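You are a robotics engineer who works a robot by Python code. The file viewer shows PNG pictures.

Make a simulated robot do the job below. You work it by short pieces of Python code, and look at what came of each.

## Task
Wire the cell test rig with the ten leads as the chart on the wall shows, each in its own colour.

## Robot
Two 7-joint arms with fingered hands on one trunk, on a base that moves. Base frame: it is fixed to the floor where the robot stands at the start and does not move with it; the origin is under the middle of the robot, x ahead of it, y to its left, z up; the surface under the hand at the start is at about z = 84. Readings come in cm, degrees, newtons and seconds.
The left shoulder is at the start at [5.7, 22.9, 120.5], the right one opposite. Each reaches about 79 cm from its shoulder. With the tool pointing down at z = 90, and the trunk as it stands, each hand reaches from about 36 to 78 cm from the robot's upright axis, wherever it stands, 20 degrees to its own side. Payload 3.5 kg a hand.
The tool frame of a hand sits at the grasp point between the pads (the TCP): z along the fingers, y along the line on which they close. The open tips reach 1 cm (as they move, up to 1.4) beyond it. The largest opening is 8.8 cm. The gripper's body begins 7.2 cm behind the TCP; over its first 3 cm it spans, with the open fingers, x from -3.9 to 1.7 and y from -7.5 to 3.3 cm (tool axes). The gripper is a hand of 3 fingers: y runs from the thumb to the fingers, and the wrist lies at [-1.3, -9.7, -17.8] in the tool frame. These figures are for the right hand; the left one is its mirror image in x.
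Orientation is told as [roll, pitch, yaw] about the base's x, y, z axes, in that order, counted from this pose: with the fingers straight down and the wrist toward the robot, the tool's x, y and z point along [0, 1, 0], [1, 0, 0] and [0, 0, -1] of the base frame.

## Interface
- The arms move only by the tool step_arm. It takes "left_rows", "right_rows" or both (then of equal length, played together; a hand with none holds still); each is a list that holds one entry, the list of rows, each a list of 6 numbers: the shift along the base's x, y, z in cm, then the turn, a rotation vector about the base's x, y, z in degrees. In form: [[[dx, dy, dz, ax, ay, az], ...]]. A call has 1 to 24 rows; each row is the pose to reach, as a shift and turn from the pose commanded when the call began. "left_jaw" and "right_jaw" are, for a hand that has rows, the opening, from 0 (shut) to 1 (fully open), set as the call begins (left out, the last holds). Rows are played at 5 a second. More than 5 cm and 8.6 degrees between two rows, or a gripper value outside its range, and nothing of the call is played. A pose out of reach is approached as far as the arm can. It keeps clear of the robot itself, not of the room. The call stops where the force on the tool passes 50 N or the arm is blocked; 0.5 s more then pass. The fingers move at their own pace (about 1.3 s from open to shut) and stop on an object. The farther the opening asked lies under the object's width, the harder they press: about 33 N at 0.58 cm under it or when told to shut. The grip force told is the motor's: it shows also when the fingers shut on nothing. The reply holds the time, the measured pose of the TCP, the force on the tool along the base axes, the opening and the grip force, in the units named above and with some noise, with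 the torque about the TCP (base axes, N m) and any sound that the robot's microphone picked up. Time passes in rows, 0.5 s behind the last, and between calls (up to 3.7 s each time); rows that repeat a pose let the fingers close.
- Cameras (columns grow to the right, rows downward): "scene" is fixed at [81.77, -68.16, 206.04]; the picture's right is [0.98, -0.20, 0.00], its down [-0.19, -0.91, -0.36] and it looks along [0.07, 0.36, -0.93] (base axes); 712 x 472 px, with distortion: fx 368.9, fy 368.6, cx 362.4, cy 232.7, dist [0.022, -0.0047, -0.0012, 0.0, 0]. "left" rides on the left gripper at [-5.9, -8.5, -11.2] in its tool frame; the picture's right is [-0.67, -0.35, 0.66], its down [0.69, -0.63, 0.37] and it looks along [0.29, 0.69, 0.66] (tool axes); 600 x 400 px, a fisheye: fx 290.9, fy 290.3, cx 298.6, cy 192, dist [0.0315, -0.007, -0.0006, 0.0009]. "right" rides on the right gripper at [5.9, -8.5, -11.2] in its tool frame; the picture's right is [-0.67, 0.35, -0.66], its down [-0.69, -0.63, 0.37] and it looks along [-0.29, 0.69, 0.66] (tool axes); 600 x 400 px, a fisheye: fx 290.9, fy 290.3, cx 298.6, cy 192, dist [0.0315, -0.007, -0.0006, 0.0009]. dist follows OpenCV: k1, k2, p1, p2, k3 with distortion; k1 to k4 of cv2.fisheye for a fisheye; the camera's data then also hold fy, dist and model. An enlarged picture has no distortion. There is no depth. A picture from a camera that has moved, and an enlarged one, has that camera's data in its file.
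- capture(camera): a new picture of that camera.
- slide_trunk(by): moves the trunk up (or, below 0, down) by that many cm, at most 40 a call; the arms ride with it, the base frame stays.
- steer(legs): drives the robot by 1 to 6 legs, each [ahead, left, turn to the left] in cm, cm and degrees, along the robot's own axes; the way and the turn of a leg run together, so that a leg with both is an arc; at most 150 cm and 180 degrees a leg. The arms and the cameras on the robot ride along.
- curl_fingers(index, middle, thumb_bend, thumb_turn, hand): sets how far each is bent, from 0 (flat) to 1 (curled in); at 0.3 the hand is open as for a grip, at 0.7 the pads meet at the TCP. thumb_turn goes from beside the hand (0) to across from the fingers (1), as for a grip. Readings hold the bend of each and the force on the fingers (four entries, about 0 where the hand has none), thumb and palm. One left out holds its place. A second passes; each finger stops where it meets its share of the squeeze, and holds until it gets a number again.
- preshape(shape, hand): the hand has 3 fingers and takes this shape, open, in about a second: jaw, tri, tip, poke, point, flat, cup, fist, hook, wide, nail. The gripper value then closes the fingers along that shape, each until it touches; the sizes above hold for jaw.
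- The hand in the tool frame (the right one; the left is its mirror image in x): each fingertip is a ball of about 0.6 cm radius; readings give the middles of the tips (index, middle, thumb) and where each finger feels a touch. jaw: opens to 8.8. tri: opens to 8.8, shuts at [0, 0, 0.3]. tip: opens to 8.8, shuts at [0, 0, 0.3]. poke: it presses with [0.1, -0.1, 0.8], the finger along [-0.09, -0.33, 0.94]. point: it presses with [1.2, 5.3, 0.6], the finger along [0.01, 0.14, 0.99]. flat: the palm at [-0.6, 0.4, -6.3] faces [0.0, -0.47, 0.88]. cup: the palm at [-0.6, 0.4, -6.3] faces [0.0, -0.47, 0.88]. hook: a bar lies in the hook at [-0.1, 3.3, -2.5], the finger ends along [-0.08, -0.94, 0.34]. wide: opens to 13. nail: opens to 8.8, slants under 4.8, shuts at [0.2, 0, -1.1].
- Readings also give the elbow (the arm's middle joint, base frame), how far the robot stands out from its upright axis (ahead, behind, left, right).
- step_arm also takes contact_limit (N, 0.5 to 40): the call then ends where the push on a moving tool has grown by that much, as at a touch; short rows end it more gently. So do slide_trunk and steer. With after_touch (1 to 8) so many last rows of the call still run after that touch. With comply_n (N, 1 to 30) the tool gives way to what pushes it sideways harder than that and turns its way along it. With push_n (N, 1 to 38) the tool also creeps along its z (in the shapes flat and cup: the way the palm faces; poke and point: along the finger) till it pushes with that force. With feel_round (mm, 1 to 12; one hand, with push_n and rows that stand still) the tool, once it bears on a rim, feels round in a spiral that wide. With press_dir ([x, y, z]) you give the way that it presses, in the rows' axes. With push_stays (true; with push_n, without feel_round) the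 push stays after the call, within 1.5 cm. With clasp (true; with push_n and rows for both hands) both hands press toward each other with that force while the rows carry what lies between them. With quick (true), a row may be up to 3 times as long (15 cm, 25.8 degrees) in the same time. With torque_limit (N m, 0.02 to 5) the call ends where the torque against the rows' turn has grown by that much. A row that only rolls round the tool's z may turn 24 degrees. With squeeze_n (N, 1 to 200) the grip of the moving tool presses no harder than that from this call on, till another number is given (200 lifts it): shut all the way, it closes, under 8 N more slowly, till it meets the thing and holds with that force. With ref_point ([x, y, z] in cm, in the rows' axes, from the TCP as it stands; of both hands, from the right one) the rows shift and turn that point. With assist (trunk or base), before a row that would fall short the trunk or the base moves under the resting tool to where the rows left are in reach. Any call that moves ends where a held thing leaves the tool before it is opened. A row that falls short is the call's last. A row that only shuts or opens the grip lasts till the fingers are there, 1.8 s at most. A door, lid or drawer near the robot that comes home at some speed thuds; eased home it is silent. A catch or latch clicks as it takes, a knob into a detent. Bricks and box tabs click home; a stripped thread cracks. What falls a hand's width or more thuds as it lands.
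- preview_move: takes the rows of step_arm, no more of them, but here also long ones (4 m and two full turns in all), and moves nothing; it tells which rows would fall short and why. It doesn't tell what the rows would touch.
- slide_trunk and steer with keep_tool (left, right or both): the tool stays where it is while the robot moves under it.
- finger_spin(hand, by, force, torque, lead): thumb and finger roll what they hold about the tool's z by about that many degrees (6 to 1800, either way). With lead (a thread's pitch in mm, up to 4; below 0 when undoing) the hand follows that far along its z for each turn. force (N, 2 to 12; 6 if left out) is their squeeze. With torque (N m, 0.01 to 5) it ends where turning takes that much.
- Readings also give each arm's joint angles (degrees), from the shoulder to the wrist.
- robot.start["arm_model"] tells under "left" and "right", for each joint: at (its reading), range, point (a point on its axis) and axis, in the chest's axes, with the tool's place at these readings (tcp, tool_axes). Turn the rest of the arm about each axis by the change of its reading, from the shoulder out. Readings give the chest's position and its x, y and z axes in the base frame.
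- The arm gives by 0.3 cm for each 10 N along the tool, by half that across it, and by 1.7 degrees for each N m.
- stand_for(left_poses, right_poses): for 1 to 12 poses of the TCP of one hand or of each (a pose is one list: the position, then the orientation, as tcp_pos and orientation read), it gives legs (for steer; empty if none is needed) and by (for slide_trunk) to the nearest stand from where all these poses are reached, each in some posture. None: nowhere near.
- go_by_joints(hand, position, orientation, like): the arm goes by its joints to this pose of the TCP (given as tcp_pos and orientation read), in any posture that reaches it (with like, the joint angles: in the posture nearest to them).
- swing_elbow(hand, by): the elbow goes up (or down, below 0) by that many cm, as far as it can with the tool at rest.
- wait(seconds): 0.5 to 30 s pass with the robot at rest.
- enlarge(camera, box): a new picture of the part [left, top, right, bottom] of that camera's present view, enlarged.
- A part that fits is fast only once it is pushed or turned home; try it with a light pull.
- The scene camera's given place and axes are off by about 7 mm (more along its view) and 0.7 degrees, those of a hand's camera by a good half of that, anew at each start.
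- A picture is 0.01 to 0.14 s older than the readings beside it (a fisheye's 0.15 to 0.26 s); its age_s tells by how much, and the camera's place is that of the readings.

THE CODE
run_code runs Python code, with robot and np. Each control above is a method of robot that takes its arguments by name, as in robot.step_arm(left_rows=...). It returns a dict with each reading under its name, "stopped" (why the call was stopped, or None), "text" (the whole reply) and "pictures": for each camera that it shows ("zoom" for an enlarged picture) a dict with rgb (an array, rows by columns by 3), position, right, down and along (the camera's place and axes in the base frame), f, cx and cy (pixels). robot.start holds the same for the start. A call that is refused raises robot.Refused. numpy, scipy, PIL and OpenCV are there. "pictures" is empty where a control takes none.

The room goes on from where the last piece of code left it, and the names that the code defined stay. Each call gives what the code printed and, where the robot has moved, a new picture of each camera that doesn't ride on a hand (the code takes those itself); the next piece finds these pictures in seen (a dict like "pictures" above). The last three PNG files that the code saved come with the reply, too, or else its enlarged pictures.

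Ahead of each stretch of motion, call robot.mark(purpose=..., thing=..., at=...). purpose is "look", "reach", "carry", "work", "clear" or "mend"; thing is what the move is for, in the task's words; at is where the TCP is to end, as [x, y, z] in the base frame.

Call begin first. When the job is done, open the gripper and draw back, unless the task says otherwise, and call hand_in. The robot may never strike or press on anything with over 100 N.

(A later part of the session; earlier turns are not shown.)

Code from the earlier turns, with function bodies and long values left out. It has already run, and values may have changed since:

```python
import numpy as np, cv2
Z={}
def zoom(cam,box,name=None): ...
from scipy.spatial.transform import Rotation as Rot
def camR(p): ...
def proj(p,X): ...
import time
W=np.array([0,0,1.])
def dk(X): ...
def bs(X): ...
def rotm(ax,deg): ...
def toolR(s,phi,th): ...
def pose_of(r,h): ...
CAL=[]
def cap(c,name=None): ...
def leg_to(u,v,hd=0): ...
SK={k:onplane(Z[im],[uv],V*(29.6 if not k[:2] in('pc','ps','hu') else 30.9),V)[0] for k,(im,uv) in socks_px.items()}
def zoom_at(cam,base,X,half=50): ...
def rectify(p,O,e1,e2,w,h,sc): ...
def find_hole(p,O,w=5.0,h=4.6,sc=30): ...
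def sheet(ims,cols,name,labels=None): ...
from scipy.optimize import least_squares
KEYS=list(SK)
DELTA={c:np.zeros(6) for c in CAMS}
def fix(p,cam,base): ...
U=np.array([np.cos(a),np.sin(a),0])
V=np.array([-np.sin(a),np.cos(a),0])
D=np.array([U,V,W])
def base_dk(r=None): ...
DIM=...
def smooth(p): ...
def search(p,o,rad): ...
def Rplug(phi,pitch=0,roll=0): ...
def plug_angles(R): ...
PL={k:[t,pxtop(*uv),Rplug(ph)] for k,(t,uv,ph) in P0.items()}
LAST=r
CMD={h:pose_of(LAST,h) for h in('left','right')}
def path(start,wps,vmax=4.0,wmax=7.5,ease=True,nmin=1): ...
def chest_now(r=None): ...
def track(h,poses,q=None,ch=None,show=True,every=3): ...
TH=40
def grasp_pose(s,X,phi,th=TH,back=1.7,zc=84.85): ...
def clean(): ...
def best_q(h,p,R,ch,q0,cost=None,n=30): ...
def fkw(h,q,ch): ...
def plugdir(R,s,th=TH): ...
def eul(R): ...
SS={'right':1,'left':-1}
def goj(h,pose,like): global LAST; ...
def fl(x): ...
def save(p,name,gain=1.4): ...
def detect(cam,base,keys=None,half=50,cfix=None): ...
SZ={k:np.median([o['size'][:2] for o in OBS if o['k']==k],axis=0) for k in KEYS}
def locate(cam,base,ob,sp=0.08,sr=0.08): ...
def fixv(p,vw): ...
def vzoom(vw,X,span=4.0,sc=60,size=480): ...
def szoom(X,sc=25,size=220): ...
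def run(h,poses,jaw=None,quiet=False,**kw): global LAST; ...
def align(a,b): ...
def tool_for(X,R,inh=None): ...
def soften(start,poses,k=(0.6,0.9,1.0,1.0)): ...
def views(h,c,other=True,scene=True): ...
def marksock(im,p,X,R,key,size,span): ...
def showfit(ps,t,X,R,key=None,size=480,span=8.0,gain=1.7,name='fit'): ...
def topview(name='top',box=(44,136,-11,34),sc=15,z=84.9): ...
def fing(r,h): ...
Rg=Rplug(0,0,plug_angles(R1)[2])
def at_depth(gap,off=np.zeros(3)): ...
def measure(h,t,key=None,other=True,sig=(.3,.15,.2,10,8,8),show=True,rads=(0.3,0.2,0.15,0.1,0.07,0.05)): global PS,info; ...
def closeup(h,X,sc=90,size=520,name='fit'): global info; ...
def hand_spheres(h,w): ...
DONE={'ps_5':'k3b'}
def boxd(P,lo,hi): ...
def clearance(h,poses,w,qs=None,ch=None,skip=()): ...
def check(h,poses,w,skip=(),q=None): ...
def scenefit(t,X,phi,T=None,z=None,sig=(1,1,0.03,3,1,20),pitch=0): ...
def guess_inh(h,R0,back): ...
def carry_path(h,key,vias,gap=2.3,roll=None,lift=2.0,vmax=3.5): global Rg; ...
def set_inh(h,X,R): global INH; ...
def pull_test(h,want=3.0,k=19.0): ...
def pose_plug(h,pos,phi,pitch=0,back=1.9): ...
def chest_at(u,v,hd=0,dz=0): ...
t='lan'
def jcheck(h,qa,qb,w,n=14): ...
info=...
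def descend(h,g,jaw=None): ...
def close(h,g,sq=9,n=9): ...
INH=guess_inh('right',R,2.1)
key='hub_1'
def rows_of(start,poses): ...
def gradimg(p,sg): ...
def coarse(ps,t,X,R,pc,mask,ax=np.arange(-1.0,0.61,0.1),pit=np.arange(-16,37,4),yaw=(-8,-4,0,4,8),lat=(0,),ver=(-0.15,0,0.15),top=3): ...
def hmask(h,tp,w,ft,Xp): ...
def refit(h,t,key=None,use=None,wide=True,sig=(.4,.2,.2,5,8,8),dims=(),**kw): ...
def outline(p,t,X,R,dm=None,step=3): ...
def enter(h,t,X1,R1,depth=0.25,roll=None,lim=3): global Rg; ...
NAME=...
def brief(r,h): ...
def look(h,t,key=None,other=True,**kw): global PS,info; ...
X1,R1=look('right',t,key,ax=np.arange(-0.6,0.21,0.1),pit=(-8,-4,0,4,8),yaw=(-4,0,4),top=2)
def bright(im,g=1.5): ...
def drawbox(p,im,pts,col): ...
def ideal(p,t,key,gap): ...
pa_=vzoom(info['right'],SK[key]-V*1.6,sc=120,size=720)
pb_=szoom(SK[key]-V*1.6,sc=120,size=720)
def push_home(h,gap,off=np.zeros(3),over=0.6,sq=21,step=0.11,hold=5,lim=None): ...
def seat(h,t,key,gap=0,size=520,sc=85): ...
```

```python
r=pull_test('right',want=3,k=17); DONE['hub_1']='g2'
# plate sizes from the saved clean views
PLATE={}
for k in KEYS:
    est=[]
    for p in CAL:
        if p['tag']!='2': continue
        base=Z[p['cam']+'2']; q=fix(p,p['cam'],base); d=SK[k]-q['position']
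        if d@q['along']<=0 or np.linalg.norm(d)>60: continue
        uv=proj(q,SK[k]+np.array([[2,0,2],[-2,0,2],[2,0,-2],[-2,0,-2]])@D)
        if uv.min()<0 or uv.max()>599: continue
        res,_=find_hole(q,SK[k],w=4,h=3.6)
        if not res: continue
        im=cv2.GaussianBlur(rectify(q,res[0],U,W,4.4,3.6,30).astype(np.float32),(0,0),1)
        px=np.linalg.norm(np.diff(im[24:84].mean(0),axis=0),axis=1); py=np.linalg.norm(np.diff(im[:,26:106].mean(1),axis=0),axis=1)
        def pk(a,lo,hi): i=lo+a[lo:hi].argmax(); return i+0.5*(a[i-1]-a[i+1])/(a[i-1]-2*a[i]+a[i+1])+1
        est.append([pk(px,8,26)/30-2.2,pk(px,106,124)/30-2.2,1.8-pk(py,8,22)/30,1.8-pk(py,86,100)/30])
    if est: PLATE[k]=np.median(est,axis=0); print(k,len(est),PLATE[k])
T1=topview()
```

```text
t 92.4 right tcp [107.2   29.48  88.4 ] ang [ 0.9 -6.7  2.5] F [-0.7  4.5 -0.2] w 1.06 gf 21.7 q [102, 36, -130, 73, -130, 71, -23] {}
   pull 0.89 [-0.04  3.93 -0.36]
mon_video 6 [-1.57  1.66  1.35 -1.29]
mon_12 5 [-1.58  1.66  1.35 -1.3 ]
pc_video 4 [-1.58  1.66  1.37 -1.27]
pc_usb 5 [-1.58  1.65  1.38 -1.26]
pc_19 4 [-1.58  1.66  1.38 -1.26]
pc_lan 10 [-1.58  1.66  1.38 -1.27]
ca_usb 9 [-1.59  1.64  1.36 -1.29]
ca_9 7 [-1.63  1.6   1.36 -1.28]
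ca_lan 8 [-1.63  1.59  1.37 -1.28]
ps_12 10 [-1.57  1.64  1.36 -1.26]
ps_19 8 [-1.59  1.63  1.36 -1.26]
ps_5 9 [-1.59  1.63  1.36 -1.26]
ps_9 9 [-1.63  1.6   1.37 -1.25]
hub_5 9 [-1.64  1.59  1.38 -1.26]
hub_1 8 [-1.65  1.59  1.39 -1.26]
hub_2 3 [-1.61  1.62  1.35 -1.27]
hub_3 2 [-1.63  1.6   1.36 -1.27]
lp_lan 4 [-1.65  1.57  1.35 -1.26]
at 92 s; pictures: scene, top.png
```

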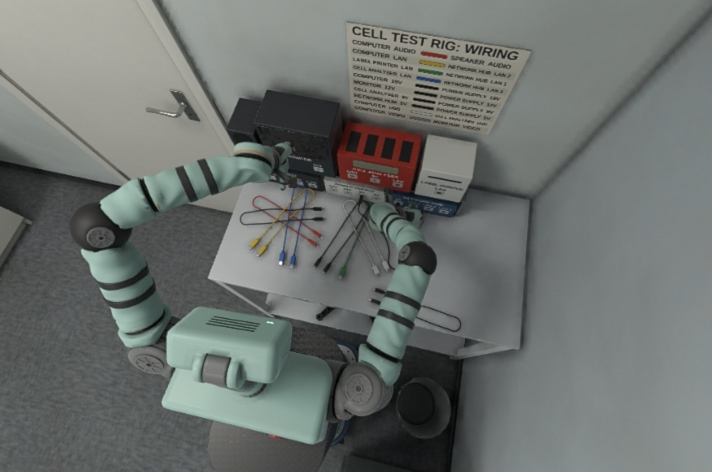

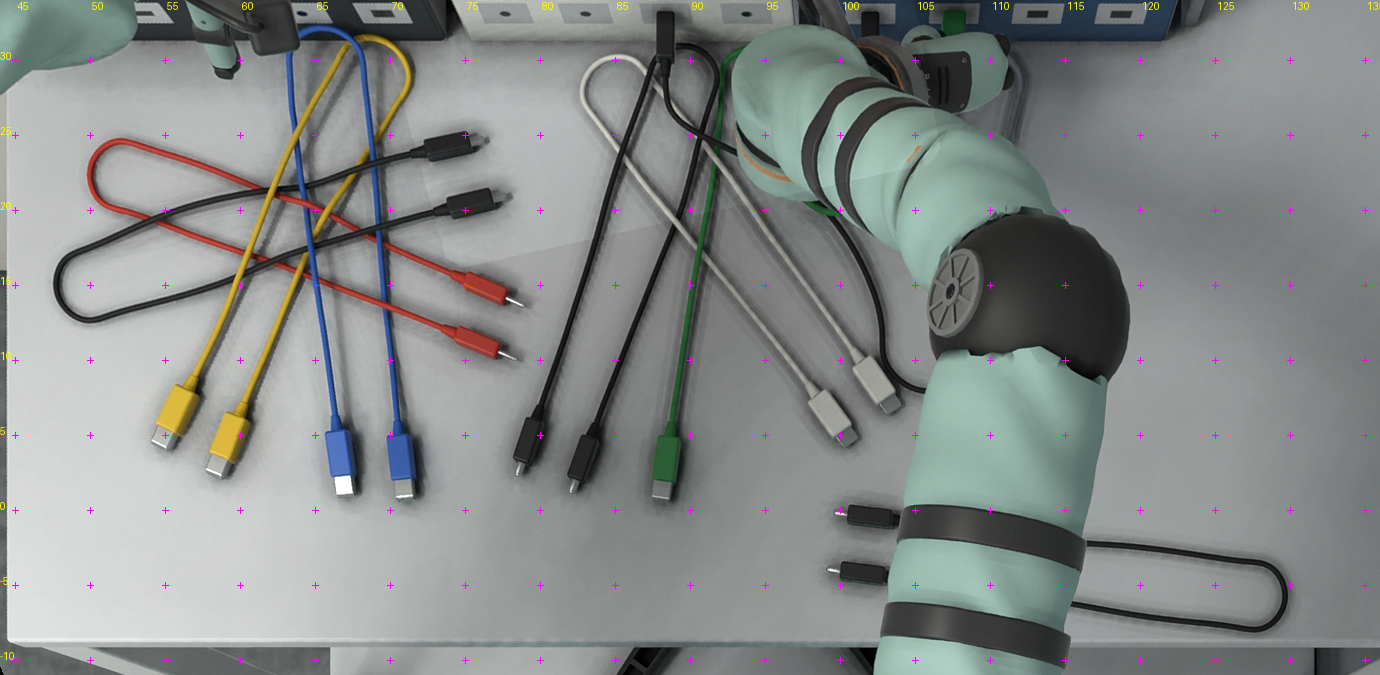

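```python
def rect_pts(hw,hh,n=9,inset=0.3):
    a=np.linspace(-hw+inset,hw-inset,n); b=np.linspace(-hh+inset,hh-inset,n)
    P=np.r_[np.c_[a,0*a,0*a+hh],np.c_[a,0*a,0*a-hh],np.c_[0*b+hw,0*b,b],np.c_[0*b-hw,0*b,b]]; T=np.r_[[[1,0,0]]*(2*n),[[0,0,1]]*(2*n)]
    return bs(P),bs(T)
PP,PT=rect_pts(1.61,1.315)
def locate2(cam,base,near,mask=None,sp=0.1,sr=0.08,nmax=6):
    R=camR(base); P=np.array(base['position']); d0=DELTA[cam]; v0=locate(cam,base,[]); bf=fixv(base,v0); pics=[]
    for k in sorted(KEYS,key=lambda k:np.linalg.norm(SK[k]-near)):
        d=SK[k]-v0['pos']; n=np.linalg.norm(d); uv=proj(bf,SK[k])[0]
        if d@bf['along']<=0 or d@V/n<0.1 or not(0<uv[0]<600 and 0<uv[1]<400): continue
        pics.append((k,zoom_at(cam,base,SK[k],int(np.clip(290*2.6/n,50,120)))))
        if len(pics)>=nmax: break
    def mk(x):
        dd=d0+x; return dict(cam=cam,base=base,Q=R.T@Rot.from_rotvec(np.radians(dd[3:])).as_matrix()@R,pos=P+R.T@dd[:3],x=x)
    def fx(p,vw):
        q=dict(p); q['position']=vw['pos']; q['right'],q['down'],q['along']=camR(p)@vw['Q'].T; return q
    x=np.zeros(6); good=0; rms=0
    for k,p in pics: smooth(p)
    for rd in(0.3,0.2,0.1,0.05):
        vw=mk(x); data=[]
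        for k,p in pics:
            q=fx(p,vw); X=SK[k]+V*0.035+PP; uv=proj(q,X); tg=proj(q,X+PT*0.1)-uv; tg/=np.linalg.norm(tg,axis=1)[:,None]; n=np.c_[tg[:,1],-tg[:,0]]
            sc=q['f']/np.linalg.norm(SK[k]-vw['pos']); o=np.c_[np.zeros((len(uv),4)),uv,n]
            off,w=search(q,o,max(2,rd*sc))
            if mask is not None: w=w*mask(q,o)
            data.append((p,X,uv+n*off[:,None],n,w,sc))
        if not data: break
        def f(x):
            vw=mk(x); res=[]
            for p,X,tg,n,w,sc in data:
                e=((proj(fx(p,vw),X)-tg)*n).sum(1)/max(0.7,sc*0.012); c=max(1,rd*10); res.append(0.5*w*np.sign(e)*c*np.sqrt(np.log1p((e/c)**2)))
            return np.r_[np.concatenate(res),x/np.array([sp]*3+[sr]*3)]
        s=least_squares(f,x,max_nfev=10); x=s.x; ww=np.concatenate([d[4] for d in data]); e=np.abs(s.fun[:len(ww)])/np.maximum(0.5*ww,1e-6); good=int(((ww>0.3)&(e<0.9)).sum()); rms=good/max(1,(ww>0.3).sum())
    vw=mk(x); vw['n']=good; vw['res']=rms; return vw
def visible_frac(h,campos,X):
    HS=hand_spheres(h,LAST[h+'_gripper_width']); C=CMD[h][0]+HS[:,:3]@CMD[h][1].T; rad=HS[:,3]*1.0
    Ps=fkw(h,np.array(LAST[h+'_joint angles']),chest_now())[2]; f=np.linspace(0,1,8)[:,None]; C=np.r_[C,Ps[3]*(1-f)+Ps[5]*f]; rad=np.r_[rad,[5]*8]
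    d=campos-X; L=np.linalg.norm(d); d=d/L; tt=np.clip((C-X)@d,0,L); return float((np.linalg.norm(C-X-tt[:,None]*d,axis=1)-rad)[tt>2.5].min())
def views(h,c,other=True,scene=True):
    out=[]; info={}; ft=np.array(LAST[h+'_fingertips']); mk=hmask(h,CMD[h],LAST[h+'_gripper_width'],ft,c+V*3)
    for cam in [h]+([{'right':'left','left':'right'}[h]] if other else []):
        b=cap(cam); v0=locate(cam,b,[]); d=np.linalg.norm(c-v0['pos']); uv=proj(fixv(b,v0),c)[0]
        if cam!=h and not(25<uv[0]<575 and 25<uv[1]<375 and d<75 and visible_frac(h,v0['pos'],c)>0.5): continue
        vw=locate2(cam,b,c,mk,nmax=6 if cam==h else 12); info[cam]=vw
        out.append(vzoom(vw,c,sc=min(60,1500/d),size=int(8*min(60,1500/d))))
    if scene: out.append(szoom(c))
    return out,info
def seat(h,t,key,gap=0,size=520,sc=85):
    c=SK[key]-V*1.5; vw=locate2(h,cap(h),c,hmask(h,CMD[h],LAST[h+'_gripper_width'],np.array(LAST[h+'_fingertips']),c+V*3)); print('  cam',vw['n'],round(vw['res'],2),vw['x'])
    sheet([ideal(vzoom(vw,c,sc=sc,size=size),t,key,gap),ideal(szoom(c,sc=sc,size=size),t,key,gap)],2,'fit'); clean()
t0=time.time(); seat('right','lan','hub_1'); print(time.time()-t0)
X,R,p1=scenefit('lan',PL['y1'][1],156); PL['y1']=['lan',X,R]
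g=grasp_pose(1,X,plug_angles(R)[0],back=2.1,zc=84.85); pre=(g[0]+W*8,g[1])
ch2=chest_at(62,-36.4); qb,ok=best_q('right',pre[0],pre[1],ch2,[84,28,-101,69,-33,47,127]); print(qb,ok)
# trial of the lift-out path
wps=[pose_plug('right',*w) for w in [((55,5,89),156),((57,6,95),205),((62,10,102),270),((68,14,112),330,10),((73,16,124),365,20),((82,16,135),365,25),((98,17,122),362,12),((111,23,95),360,0),((113,28.5,88.2),360,0)]]
pp=path(g,wps); print(len(pp)); _=track('right',pp,q=qb,ch=ch2,every=4)
```

```text
cam 133 1.0 [ 0.1  -0.18  0.27  0.02  0.07  0.06]
12.160112857818604
  scene fit [55.17  5.38 84.82] [153.8   0.   -1.7] 0.79
[  97.05   34.63 -106.76   80.69  -20.96   41.62  130.61] True
49
0 True [  90.   30. -107.   74.  -22.   42.  125.] elb [ 89.  -0. 116.] wr [ 70.  14. 100.]
4 True [  95.   19. -104.   52.  -39.   84.  103.] elb [ 83.   0. 117.] wr [ 65.  20. 106.]
7 False [  96.   -1. -105.   17.  -63.  129.   67.] elb [ 73.  -3. 114.] wr [ 60.  22. 108.]
8 False [  98.   -2. -104.   16.  -66.  132.   61.] elb [ 73.  -3. 115.] wr [ 59.  22. 110.]
9 False [ 102.    3. -103.   30.  -62.  125.   64.] elb [ 74.  -2. 118.] wr [ 57.  20. 113.]
10 False [ 105.    3. -106.   31.  -64.  128.   57.] elb [ 74.  -2. 119.] wr [ 56.  20. 114.]
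11 False [ 107.   -2. -110.   25.  -68.  136.   44.] elb [ 71.  -3. 119.] wr [ 54.  19. 115.]
12 False [ 110.   -0. -114.   32.  -72.  138.   35.] elb [ 72.  -3. 121.] wr [ 53.  18. 115.]
13 False [ 111.   -9. -144.   20.  -71.  161.    2.] elb [ 69.  -4. 119.] wr [ 53.  19. 115.]
14 False [ 114.   -9. -144.   24.  -75.  161.   -5.] elb [ 69.  -5. 120.] wr [ 52.  18. 115.]
15 False [ 117.   -9. -144.   27.  -80.  161.  -13.] elb [ 68.  -5. 122.] wr [ 51.  17. 116.]
16 False [ 119.  -10. -144.   29.  -84.  161.  -20.] elb [ 67.  -6. 123.] wr [ 50.  16. 117.]
17 False [ 122.  -11. -144.   31.  -90.  161.  -26.] elb [ 67.  -6. 124.] wr [ 49.  15. 117.]
18 False [ 124.  -11. -144.   33.  -95.  161.  -32.] elb [ 66.  -7. 124.] wr [ 48.  14. 118.]
19 False [ 126.  -12. -144.   35. -100.  161.  -38.] elb [ 66.  -7. 125.] wr [ 47.  13. 118.]
20 True [ 127.  -12. -142.   37. -106.  161.  -43.] elb [ 66.  -8. 126.] wr [ 47.  12. 118.]
24 True [ 140.    9. -123.   80. -111.  128.  -18.] elb [ 72.  -8. 137.] wr [ 51.   5. 122.]
28 True [ 151.   34. -120.  110. -128.  110.  -14.] elb [ 83. -12. 144.] wr [ 61.  -2. 129.]
32 True [ 159.   61. -119.  116. -141.  111.  -36.] elb [ 97. -18. 145.] wr [ 73.  -3. 140.]
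36 True [ 146.   83. -117.  123. -153.  111.  -49.] elb [107. -20. 138.] wr [ 85.  -1. 136.]
40 True [ 121.   94. -113.  123. -161.   98.  -47.] elb [111. -20. 131.] wr [ 94.   2. 125.]
44 True [ 105.   85. -122.  106. -161.   75.  -30.] elb [110. -15. 127.] wr [100.   7. 112.]
48 True [  84.   66. -114.   73. -155.   58.  -27.] elb [107.  -8. 119.] wr [103.  14. 101.]
at 92 s; pictures: fit.png
```

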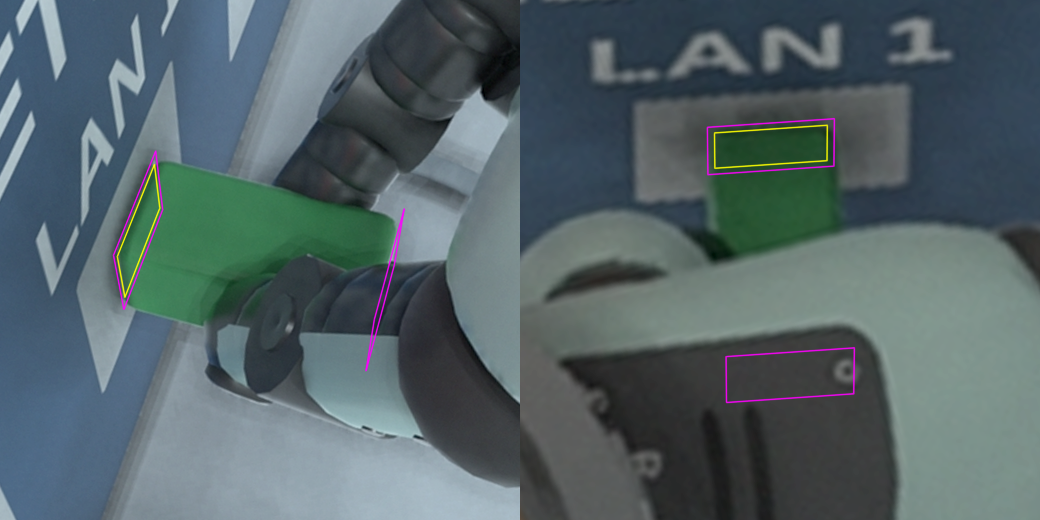

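```python
WY=[((55,5,89),156),((58,4,95),180),((67,3,102),230),((73,5,107),280),((76,12,115),335,5),((76,16,126),362,15),((82,17,135),362,18),((97,20,120),356,8),((110,23,95),358,0),((113,28.5,88.2),360,0)]
pp=path(g,[pose_plug('right',*w) for w in WY])
for ub in(62,66,70,74):
    ch2=chest_at(ub,-36.4); q0,ok=best_q('right',g[0],g[1],ch2,[84,28,-101,69,-33,47,127]); tr=track('right',pp,q=q0,ch=ch2,show=False); Q=np.array([x[0] for x in tr])
    print(ub,ok,all(x[1] for x in tr),'min',Q.min(0).round(0),'max',Q.max(0).round(0),len(pp))
```

```text
62 True True min [  83.   15. -123.   54. -161.   43.  -49.] max [ 158.   84. -100.  115.  -29.  150.  129.] 48
66 True True min [  87.    7. -125.   43. -161.   42.  -46.] max [ 158.   77. -100.  115.  -27.  159.  131.] 48
70 True False min [  90.   -6. -144.   23. -159.   43.  -44.] max [ 158.   70. -100.  115.  -27.  161.  133.] 48
74 True False min [  89.  -16. -144.    5. -157.   46.  -43.] max [158.  63. -99. 114. -30. 161. 135.] 48
at 92 s; pictures: none, as the robot has not moved
```

```python
def run2(pr,pl,jr=None,jl=None,**kw):
    global LAST
    n=max(len(pr),len(pl)); pr=pr+[pr[-1]]*(n-len(pr)); pl=pl+[pl[-1]]*(n-len(pl)); assert n<=24
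    a=dict(right_rows=[rows_of(CMD['right'],pr)],left_rows=[rows_of(CMD['left'],pl)])
    if jr is not None: a['right_jaw']=jr/8.8
    if jl is not None: a['left_jaw']=jl/8.8
    r=robot.step_arm(**a,**kw); LAST=r
    for h,ps in(('right',pr),('left',pl)):
        pm,Rm=pose_of(r,h); off=np.linalg.norm(pm-ps[-1][0])>0.7 or np.degrees(Rot.from_matrix(Rm@ps[-1][1].T).magnitude())>2.5
        CMD[h]=(pm,Rm) if (off or r['stopped']) else ps[-1]; brief(r,h)
        if off or r['stopped']: print('  !!',h,r['stopped'])
    return r
def drive(u,v=-36.4,hd=0.0,**kw):
    global LAST
    b0=LAST['robot x, y, heading']; r=robot.steer(legs=[leg_to(u,v,hd)],**kw); LAST=r; b1=r['robot x, y, heading']
    Rz=rotm([0,0,1],b1[2]-b0[2])
    for h in CMD:
        if kw.get('keep_tool') in(h,'both'): continue
        CMD[h]=(np.array([b1[0],b1[1],0])+Rz@(CMD[h][0]-[b0[0],b0[1],0]),Rz@CMD[h][1])
    print('base',np.round(base_dk(),2),r['stopped'],r.get('cut short'),r.get('heard'),{h:np.linalg.norm(pose_of(r,h)[0]-CMD[h][0]).round(2) for h in CMD}); return r
c0=CMD['right']; ret=(bs([105,16,99]),toolR(1,0,TH)); psr=[c0]*2+path(c0,[(c0[0]-V*2.5+W*2.5,c0[1]),ret])
cl=CMD['left']; psl=path(cl,[(bs([59.5,10,119]),cl[1])],vmax=2.5)
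ok=check('right',psr,2.6,skip=['hub_1']); ok2=check('left',psl,8.8)
if ok and ok2:
    robot.mark(purpose='clear',thing='green lead',at=fl(ret[0]))
    run2(psr,psl,jr=2.8)
    robot.mark(purpose='reach',thing='yellow lead, first plug',at=fl(g[0]))
    drive(63)
    qb,ok=best_q('right',pre[0],pre[1],chest_now(),[97,35,-107,81,-21,42,131]); print(qb,ok)
    res=jcheck('right',np.array(LAST['right_joint angles']),qb,2.8)
    T1=topview()
```

```text
check 8 rows {'dev': (1.46, 'itip', 1), 'desk': (4.28, 'idip', 0), 'wall': (15.06, 'itip', 1), 'plugs': (0.87, 'tip2:hub_5', 0), 'arm': (20.71, 'fore', 7)} | ik ok True [ 120.   50. -130.  118. -148.   97.   -9.] | every row is in reach
  check 8 rows {'dev': (9.49, 'idip', 0), 'desk': (34.94, 'idip', 7), 'wall': (22.35, 'idip', 0), 'plugs': (37.49, 'itip:ps_5', 0), 'arm': (25.72, 'cam', 0)} | ik ok True [127.  82. -93. 119. 115. -87.  91.] | every row is in reach
t 95.6 right tcp [105.21  16.05  98.84] ang [ 0.  -0.1 -0.1] F [ 0.3 -0.5  0.2] w 2.95 gf 0.1 q [125, 46, -136, 118, -142, 90, -3] {}
t 95.6 left tcp [ 59.27   9.77 119.35] ang [-89.5 -40.   -0.1] F [-1.1 -0.4 -0.5] w 8.78 gf 0.3 q [149, 80, -120, 119, 116, -73, 84] {}
base [ 63.43 -36.49   0.12] None None None {'left': np.float64(1.0), 'right': np.float64(0.48)}
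[  96.78   33.71 -106.44   79.8   -20.96   41.6   130.74] True
  jcheck {'dev': (12.32, 'wrist', 13), 'desk': (3.32, 'idip', 8), 'wall': (25.92, 'wrist', 13), 'plugs': (13.51, 'ttip:ps_5', 2), 'arm': (22.9, 'palm1', 13)} dev from line 8.9 sink 4.6 dq [-29. -12.  30. -38. 121. -48. 134.]
at 98 s; pictures: scene, top.png
```

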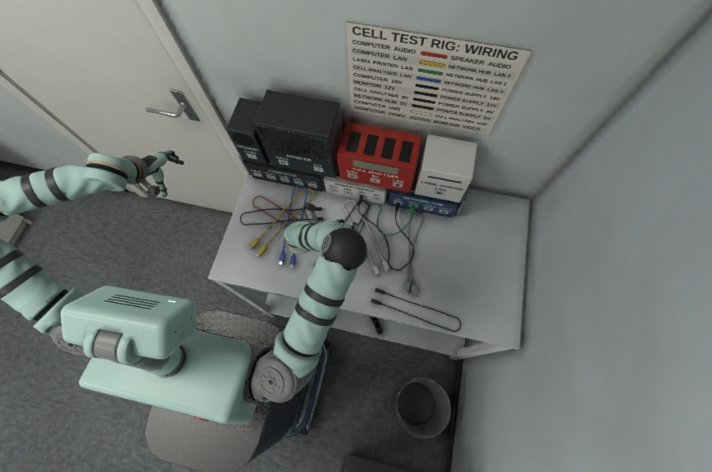

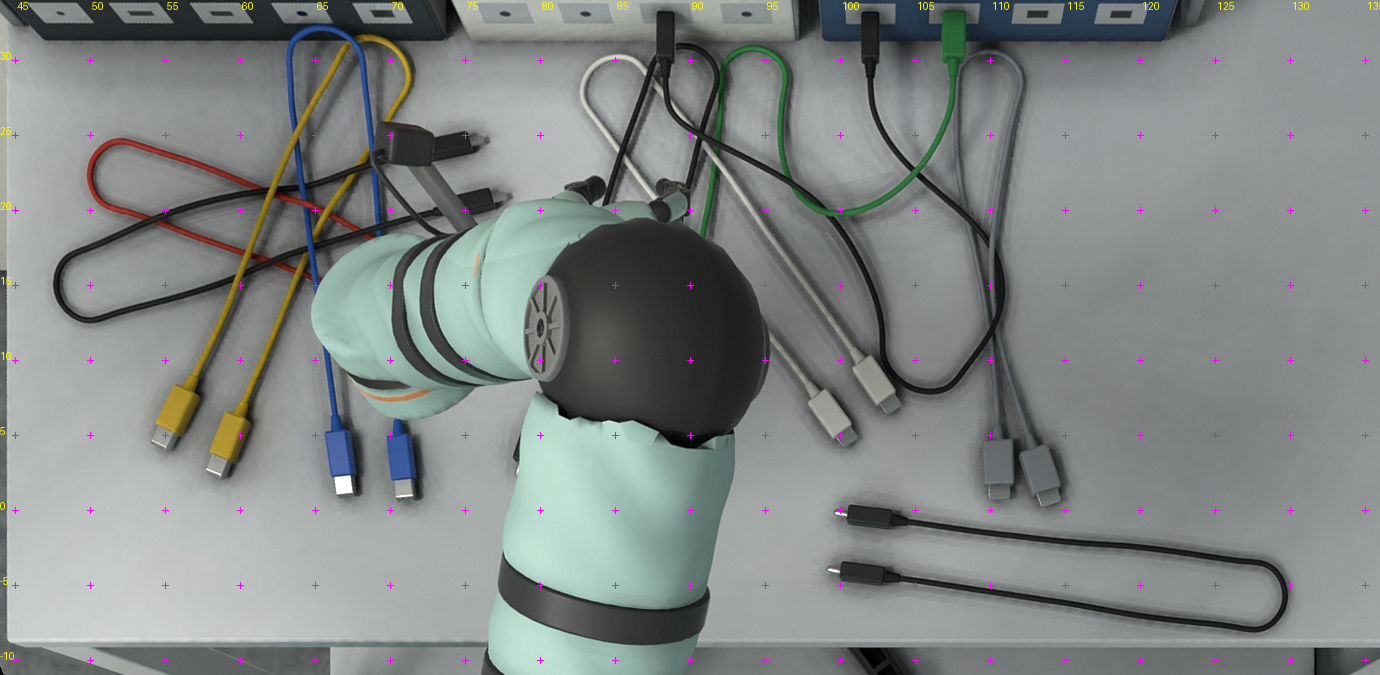

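```python
t='lan'; pre=(g[0]+W*10,g[1]); qb,ok=best_q('right',pre[0],pre[1],chest_now(),qb)
res=jcheck('right',np.array(LAST['right_joint angles']),qb,2.8)
r=goj('right',pre,qb)
r=descend('right',g,2.4)
if not r['stopped']:
    r=close('right',g,sq=11,n=10)
    INH=guess_inh('right',R,2.1); X1,R1=look('right',t,wide=False,sig=(.4,.15,.1,4,2,6))
```

```text
jcheck {'dev': (12.3, 'wrist', 13), 'desk': (4.35, 'idip', 7), 'wall': (25.9, 'wrist', 13), 'plugs': (13.66, 'ttip:ps_5', 2), 'arm': (21.31, 'palm1', 13)} dev from line 9.0 sink 5.5 dq [-26. -11.  29. -37. 123. -48. 134.]
t 100.1 right tcp [56.12  7.33 95.05] ang [153.9   0.2   0.1] F [-0.4  0.2 -0.5] w 2.93 gf 0.0 q [100, 35, -107, 83, -20, 41, 133] {}
t 101.7 right tcp [56.15  7.39 85.09] ang [153.9   0.1  -0.1] F [ 0.1 -0.9  1.2] w 2.51 gf 0.0 q [88, 28, -107, 72, -21, 41, 124] {}
t 104.0 right tcp [56.1   7.4  85.05] ang [153.9   0.1  -0.1] F [ 1.  -0.3  0. ] w 1.32 gf 5.4 q [88, 28, -107, 72, -21, 41, 124] {}
   tips [[0.11, 1.12, 0.3], [-0.72, -0.39, -4.77], [0.08, -1.29, 0.16]] ff [3.6, 0.1, 0.1, 0.0, 3.9, 0.1] touch [[0.1, 0.75, 0.33], None, [0.02, -0.86, 0.33]] bend [0.65, 0.99, 0.63, 1.0]
  cams {'right': (11, 0.7, np.float64(0.02)), 'left': (397, 0.9, np.float64(0.09))}
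  cand 0 [55.32  5.36 84.58] [157.1   0.1   3.6] q 0.55 pinch [-2.01  0.08  0.37]
at 104 s; pictures: scene, fit.png
```

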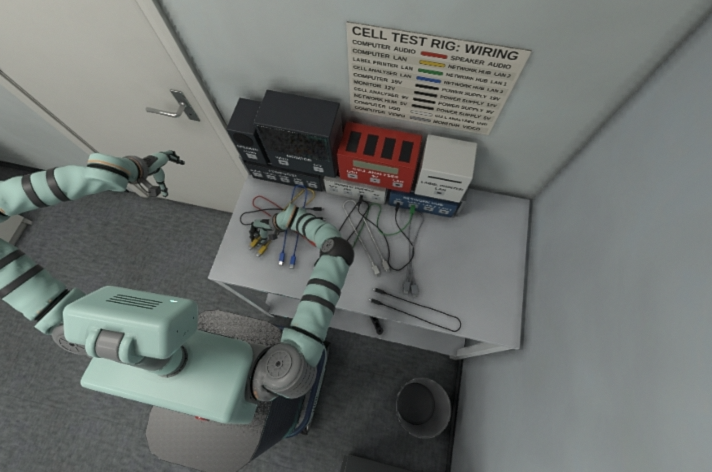

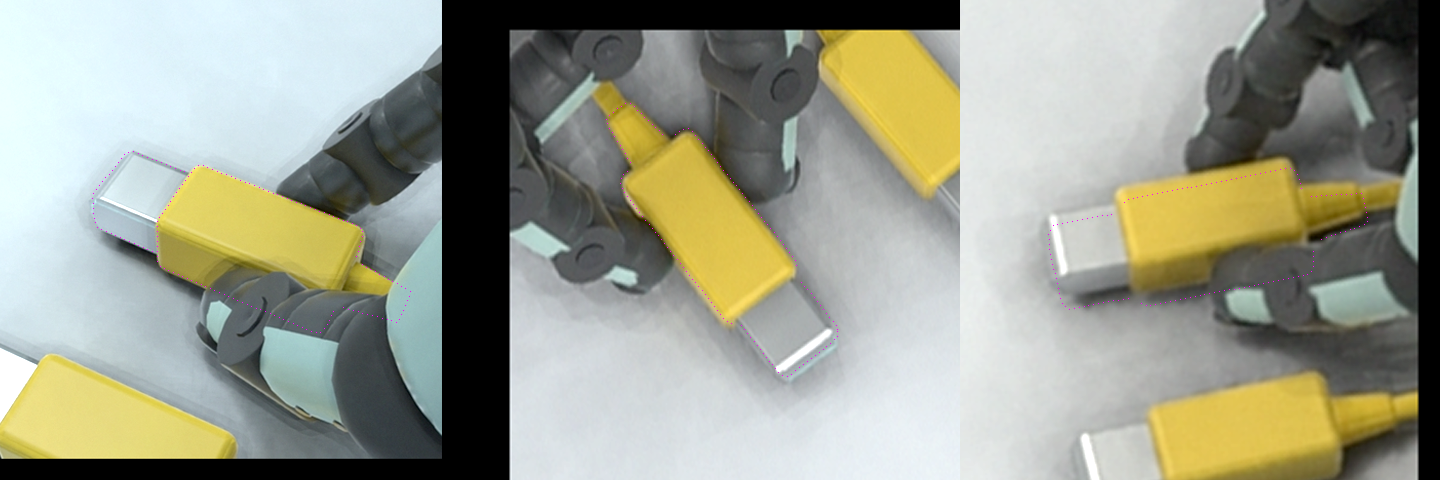

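```python
def plugpose(pos,phi,pitch=0,roll=0): return tool_for(bs(pos),Rplug(phi,pitch,roll))
key='hub_2'; tp=CMD['right']
set_inh('right',X+W*0.02,Rplug(155))
WY=[((55.2,5.4,88),155),((58,4,95),180),((67,3,102),230),((73,5,107),280),((75,12,115),335,5),((75,16,126),362,15),((80,17,135),362,18)]
pp=[tp]*4+[(tp[0]+W*0.4,tp[1])]; pp+=path(pp[-1],[plugpose(*w) for w in WY],ease=False)
print(len(pp)); ok=check('right',pp,1.5)
robot.mark(purpose='carry',thing='yellow lead, lifted out of the pile to NETWORK HUB LAN 2',at=fl(SK[key]-V*2))
if ok:
    r=run('right',pp[:20],jaw=0,squeeze_n=11); fing(r,'right')
    if not r['stopped']: r=run('right',pp[20:]); fing(r,'right')
    save(cap('left'),'a',1.2); save(zoom('scene',[210,120,450,300]),'b',1.2); save(cap('right'),'c',1.2); clean()
```

```text
37
  check 37 rows {'dev': (6.11, 'wrist', 12), 'desk': (0.78, 'tip2', 0), 'wall': (19.71, 'wrist', 12), 'plugs': (18.39, 'wrist:ps_5', 3), 'arm': (4.24, 'wrist', 28)} | ik ok True [ 158.   54. -118.  106. -134.  114.  -43.] | every row is in reach
t 109.2 right tcp [ 68.81   4.54 105.08] ang [-102.2    0.1   -0.1] F [1.2 0.1 0.1] w 1.18 gf 4.8 q [121, 14, -122, 60, -82, 149, 14] {}
   tips [[-0.04, 1.11, 0.29], [-0.73, -0.2, -4.75], [0.04, -1.29, 0.33]] ff [3.6, 0.0, 0.0, 0.0, 3.7, 0.0] touch [[0.03, 0.66, 0.34], None, [0.08, -0.81, 0.25]] bend [0.65, 1.0, 0.65, 1.0]
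t 113.1 right tcp [ 80.07  14.8  134.48] ang [ 0.7 17.9  0.5] F [ 0.6  1.1 -0.3] w 1.29 gf 10.8 q [159, 54, -118, 106, -134, 115, -44] {}
   tips [[0.08, 1.01, 0.31], [-0.7, -0.18, -4.88], [0.05, -1.15, 0.14]] ff [8.9, 0.1, 0.1, 0.1, 8.9, 0.0] touch [[0.03, 0.72, 0.31], None, [-0.01, -0.73, 0.2]] bend [0.66, 1.0, 0.64, 1.0]
at 114 s; pictures: scene, a.png, b.png, c.png
```

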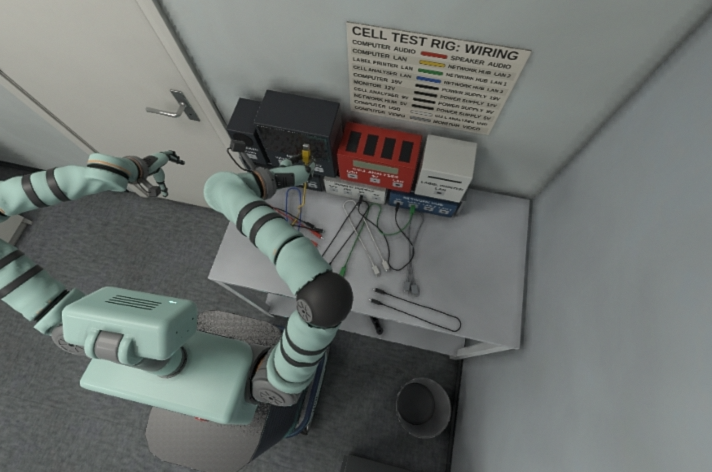

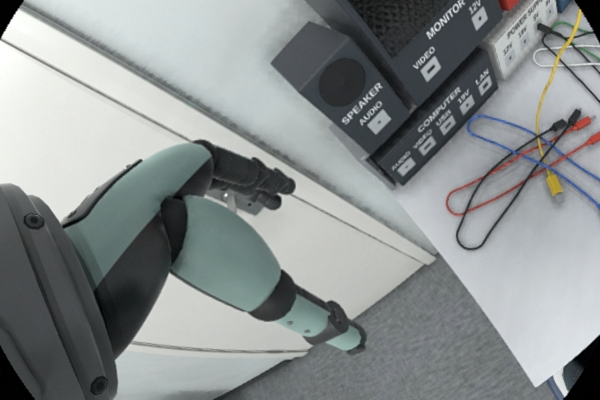

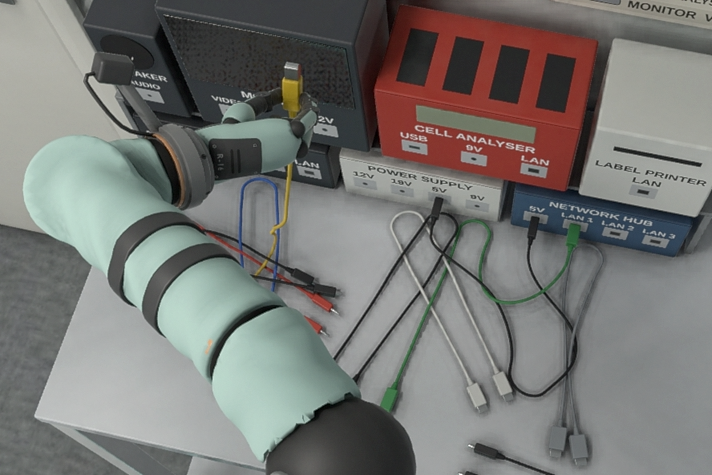

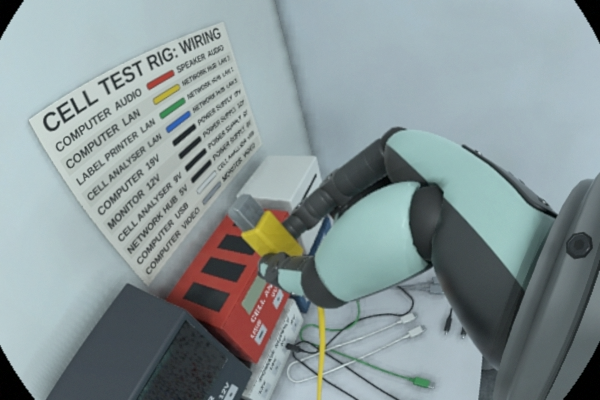

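```python
vl=locate('left',cap('left'),[]); save(vzoom(vl,bs([67,15,86]),span=14,sc=25,size=700),'a',1.1)
X1,R1=look('right',t,other=True,pit=np.arange(20,85,5),ax=np.arange(-0.8,0.41,0.1),top=2)
```

```text
cams {'right': (79, 0.8, np.float64(0.22))}
  cand 0.64 [ 79.9   15.7  136.07] [-1.2 65.3  2.6] q 0.79 pinch [-1.78 -0.07 -0.04] 
  cand 0.62 [ 79.9   15.82 136.34] [-2.1 64.7  3.5] q 0.72 pinch [-2.07 -0.08 -0.05]
at 114 s; pictures: a.png, fit.png
```

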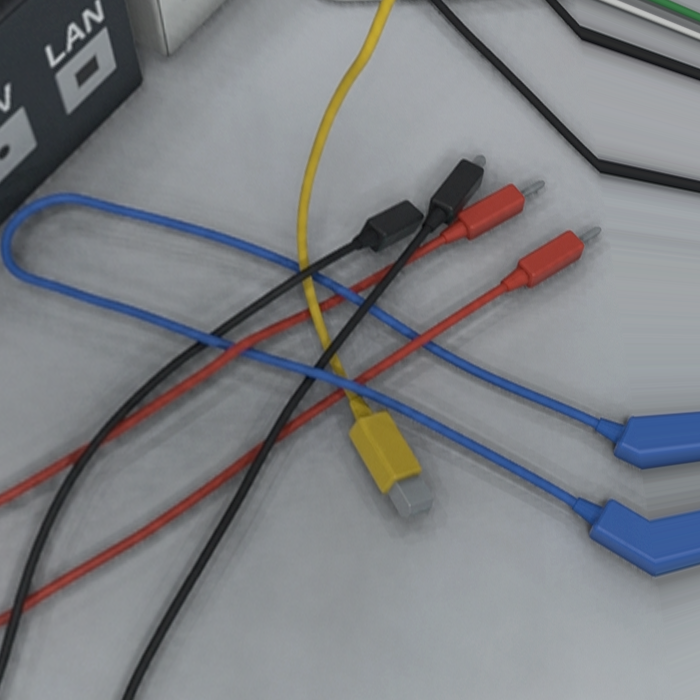

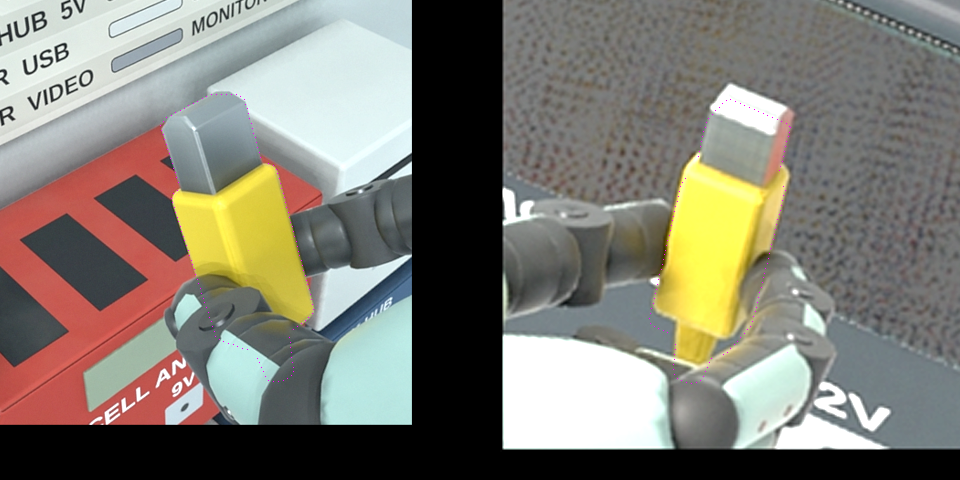

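```python
pp=path(CMD['right'],[pose_plug('right',*w) for w in [((85,24,138),360,22),((94,27,136),355,20)]],vmax=2.2)
if check('right',pp,1.5):
    r=run('right',pp); fing(r,'right')
    vl=locate('left',cap('left'),[]); save(zoom('left',[450,0,600,220]),'a',1.1); save(zoom('scene',[220,130,440,290]),'b',1.2); save(cap('right'),'c',1.2); clean()
```

```text
check 10 rows {'dev': (18.89, 'ttip', 5), 'desk': (50.19, 'mpip', 0), 'wall': (19.07, 'ttip', 9), 'plugs': (46.04, 'ttip:ps_5', 9), 'arm': (18.48, 'wrist', 0)} | ik ok True [ 144.   63. -118.   87. -144.  103.  -53.] | every row is in reach
t 116.7 right tcp [ 93.85  25.19 135.47] ang [-5.2 20.1  0. ] F [0.1 0.4 0.9] w 1.28 gf 5.1 q [148, 61, -124, 87, -140, 100, -50] {}
   tips [[-0.05, 1.09, 0.25], [-0.7, -0.18, -4.88], [0.14, -1.25, 0.15]] ff [4.1, 0.1, 0.0, 0.0, 4.3, 0.1] touch [[0.12, 0.71, 0.32], None, [0.09, -0.86, 0.21]] bend [0.64, 1.0, 0.64, 1.0]
at 117 s; pictures: scene, a.png, b.png, c.png
```

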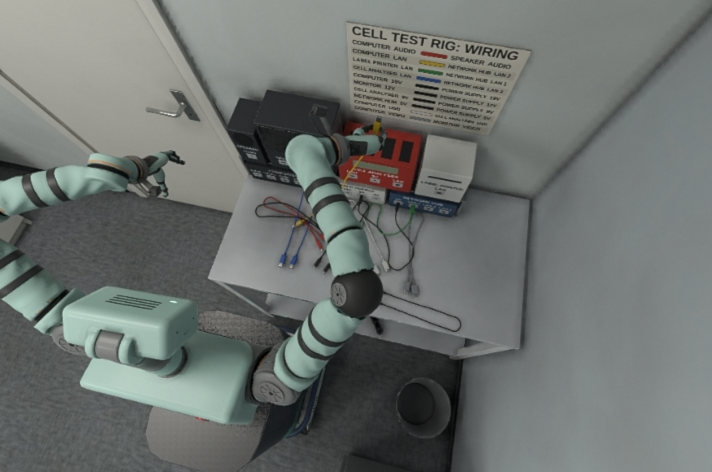

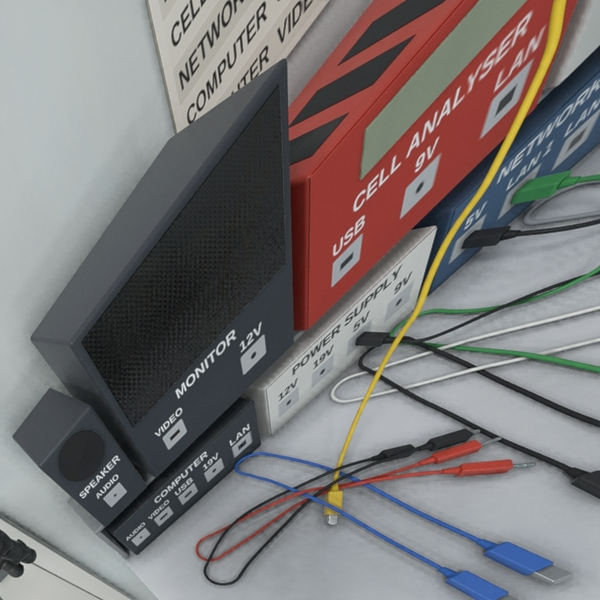

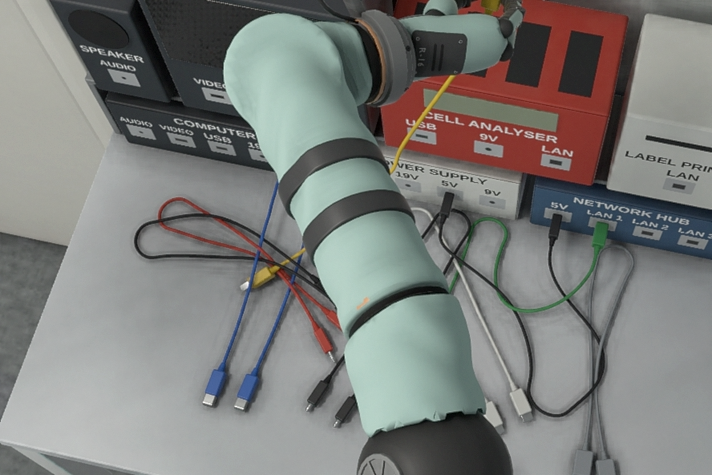

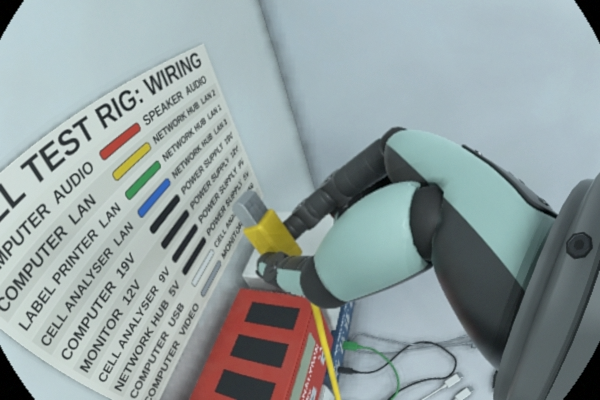

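```python
vl=locate2('left',cap('left'),SK['pc_lan'],nmax=8)
pl_=vzoom(vl,bs([69,17,87]),span=9,sc=45,size=720); ps_=szoom(bs([69,17,87]),sc=45,size=720)
sheet([bright(pl_['rgb'],1.2),bright(ps_['rgb'],1.3)],2,'fit'); clean()
```

```text
at 118 s; pictures: fit.png
```

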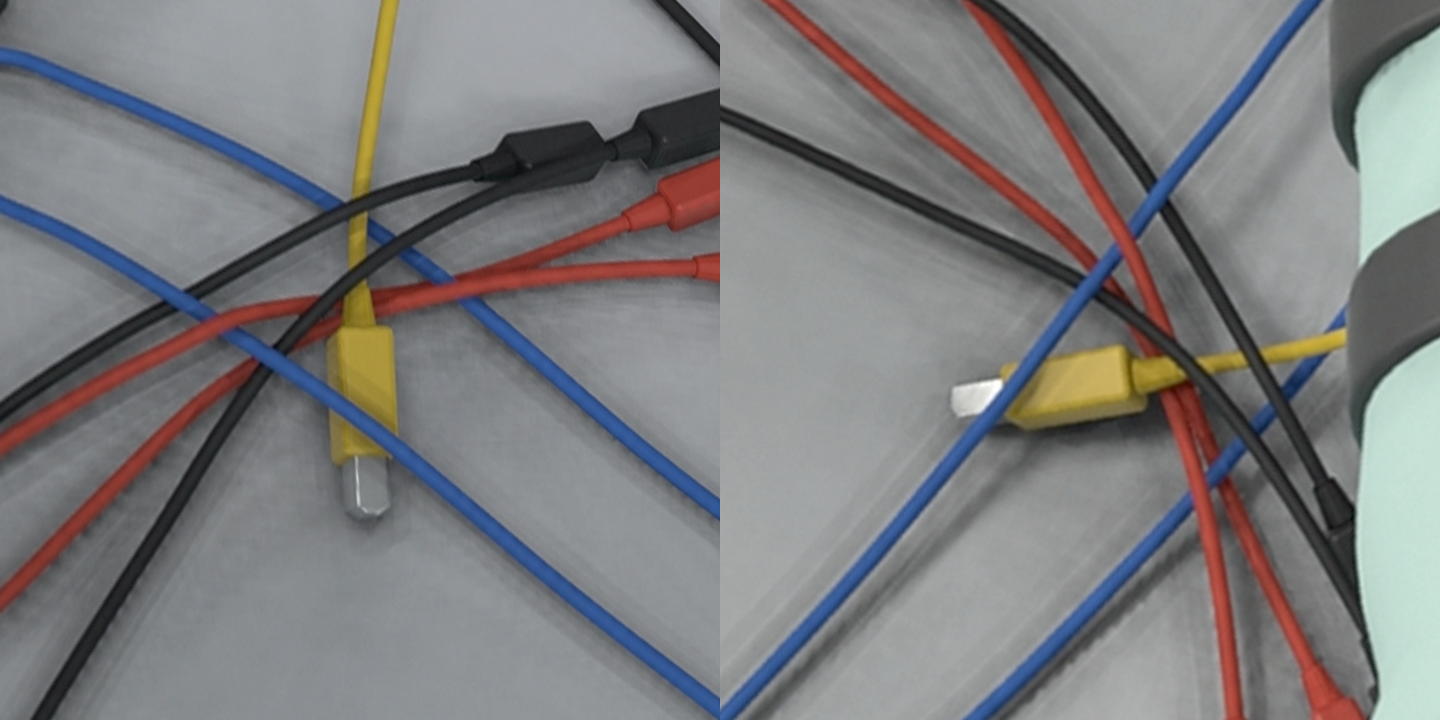

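```python
pp=path(CMD['right'],[pose_plug('right',*w) for w in [((94,27,146),355,22)]],vmax=2.0)
if check('right',pp,1.5):
    r=run('right',pp+[pp[-1]],jaw=0,squeeze_n=12); fing(r,'right')
    vl=locate('left',cap('left'),[])
    pl_=vzoom(vl,bs([72,18,89]),span=14,sc=28,size=720); ps_=szoom(bs([70,17,87]),sc=28,size=720)
    sheet([bright(pl_['rgb'],1.2),bright(ps_['rgb'],1.3)],2,'fit'); clean()
```

```text
check 6 rows {'dev': (20.77, 'ttip', 0), 'desk': (51.54, 'mpip', 0), 'wall': (19.04, 'ttip', 5), 'plugs': (47.03, 'ttip:ps_5', 0), 'arm': (30.56, 'wrist', 0)} | ik ok True [ 149.   58. -116.   70. -140.  103.  -67.] | every row is in reach
t 120.2 right tcp [ 93.79  24.97 145.51] ang [-5.1 22.   0. ] F [-0.4  0.6 -0.1] w 1.1 gf 11.6 q [152, 56, -122, 69, -134, 100, -65] {}
   tips [[0.16, 1.02, 0.28], [-0.68, -0.14, -4.97], [0.03, -1.12, 0.25]] ff [10.7, 0.0, 0.1, 0.0, 10.8, 0.0] touch [[0.19, 0.69, 0.31], None, [0.06, -0.85, 0.21]] bend [0.66, 1.0, 0.64, 1.0]
at 121 s; pictures: scene, fit.png
```

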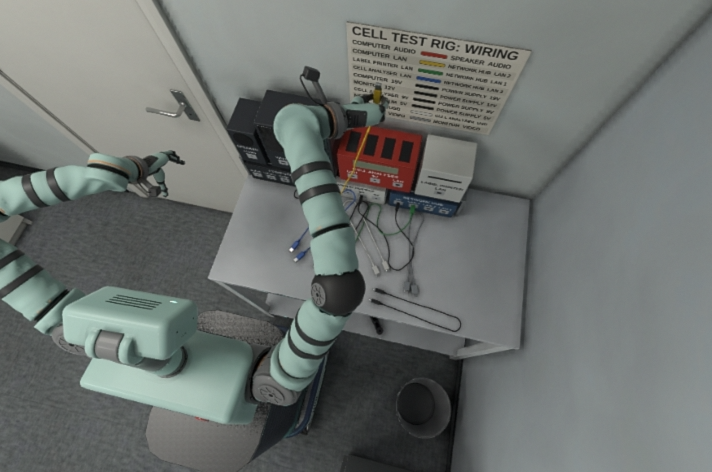

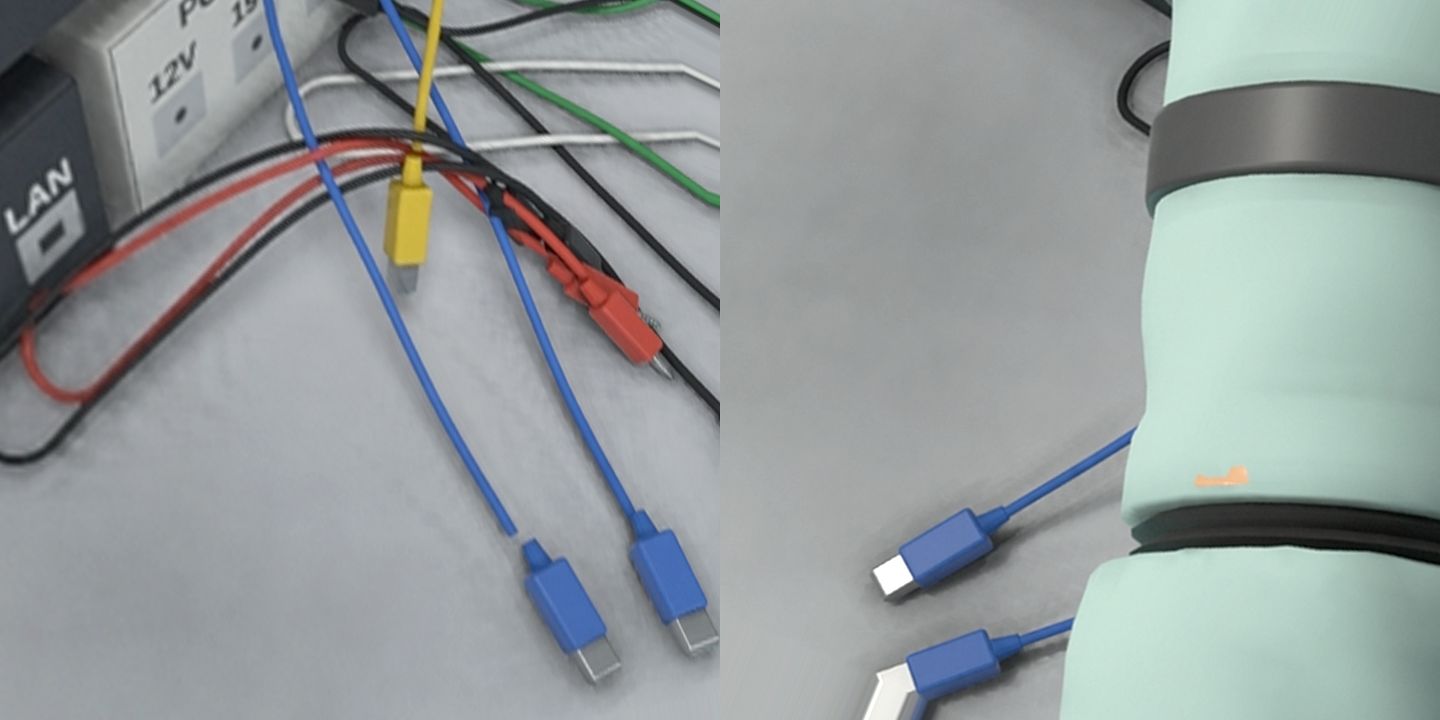

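```python
vl=locate2('left',cap('left'),SK['pc_lan'],nmax=8); vr=locate('right',cap('right'),[])
c=bs([80,21,92])
save(vzoom(vl,c,span=18,sc=24,size=860),'a',1.2); save(vzoom(vr,c,span=20,sc=22,size=860),'b',1.2); save(zoom('scene',[260,150,420,280]),'c',1.2); clean()
```

```text
at 122 s; pictures: a.png, b.png, c.png
```

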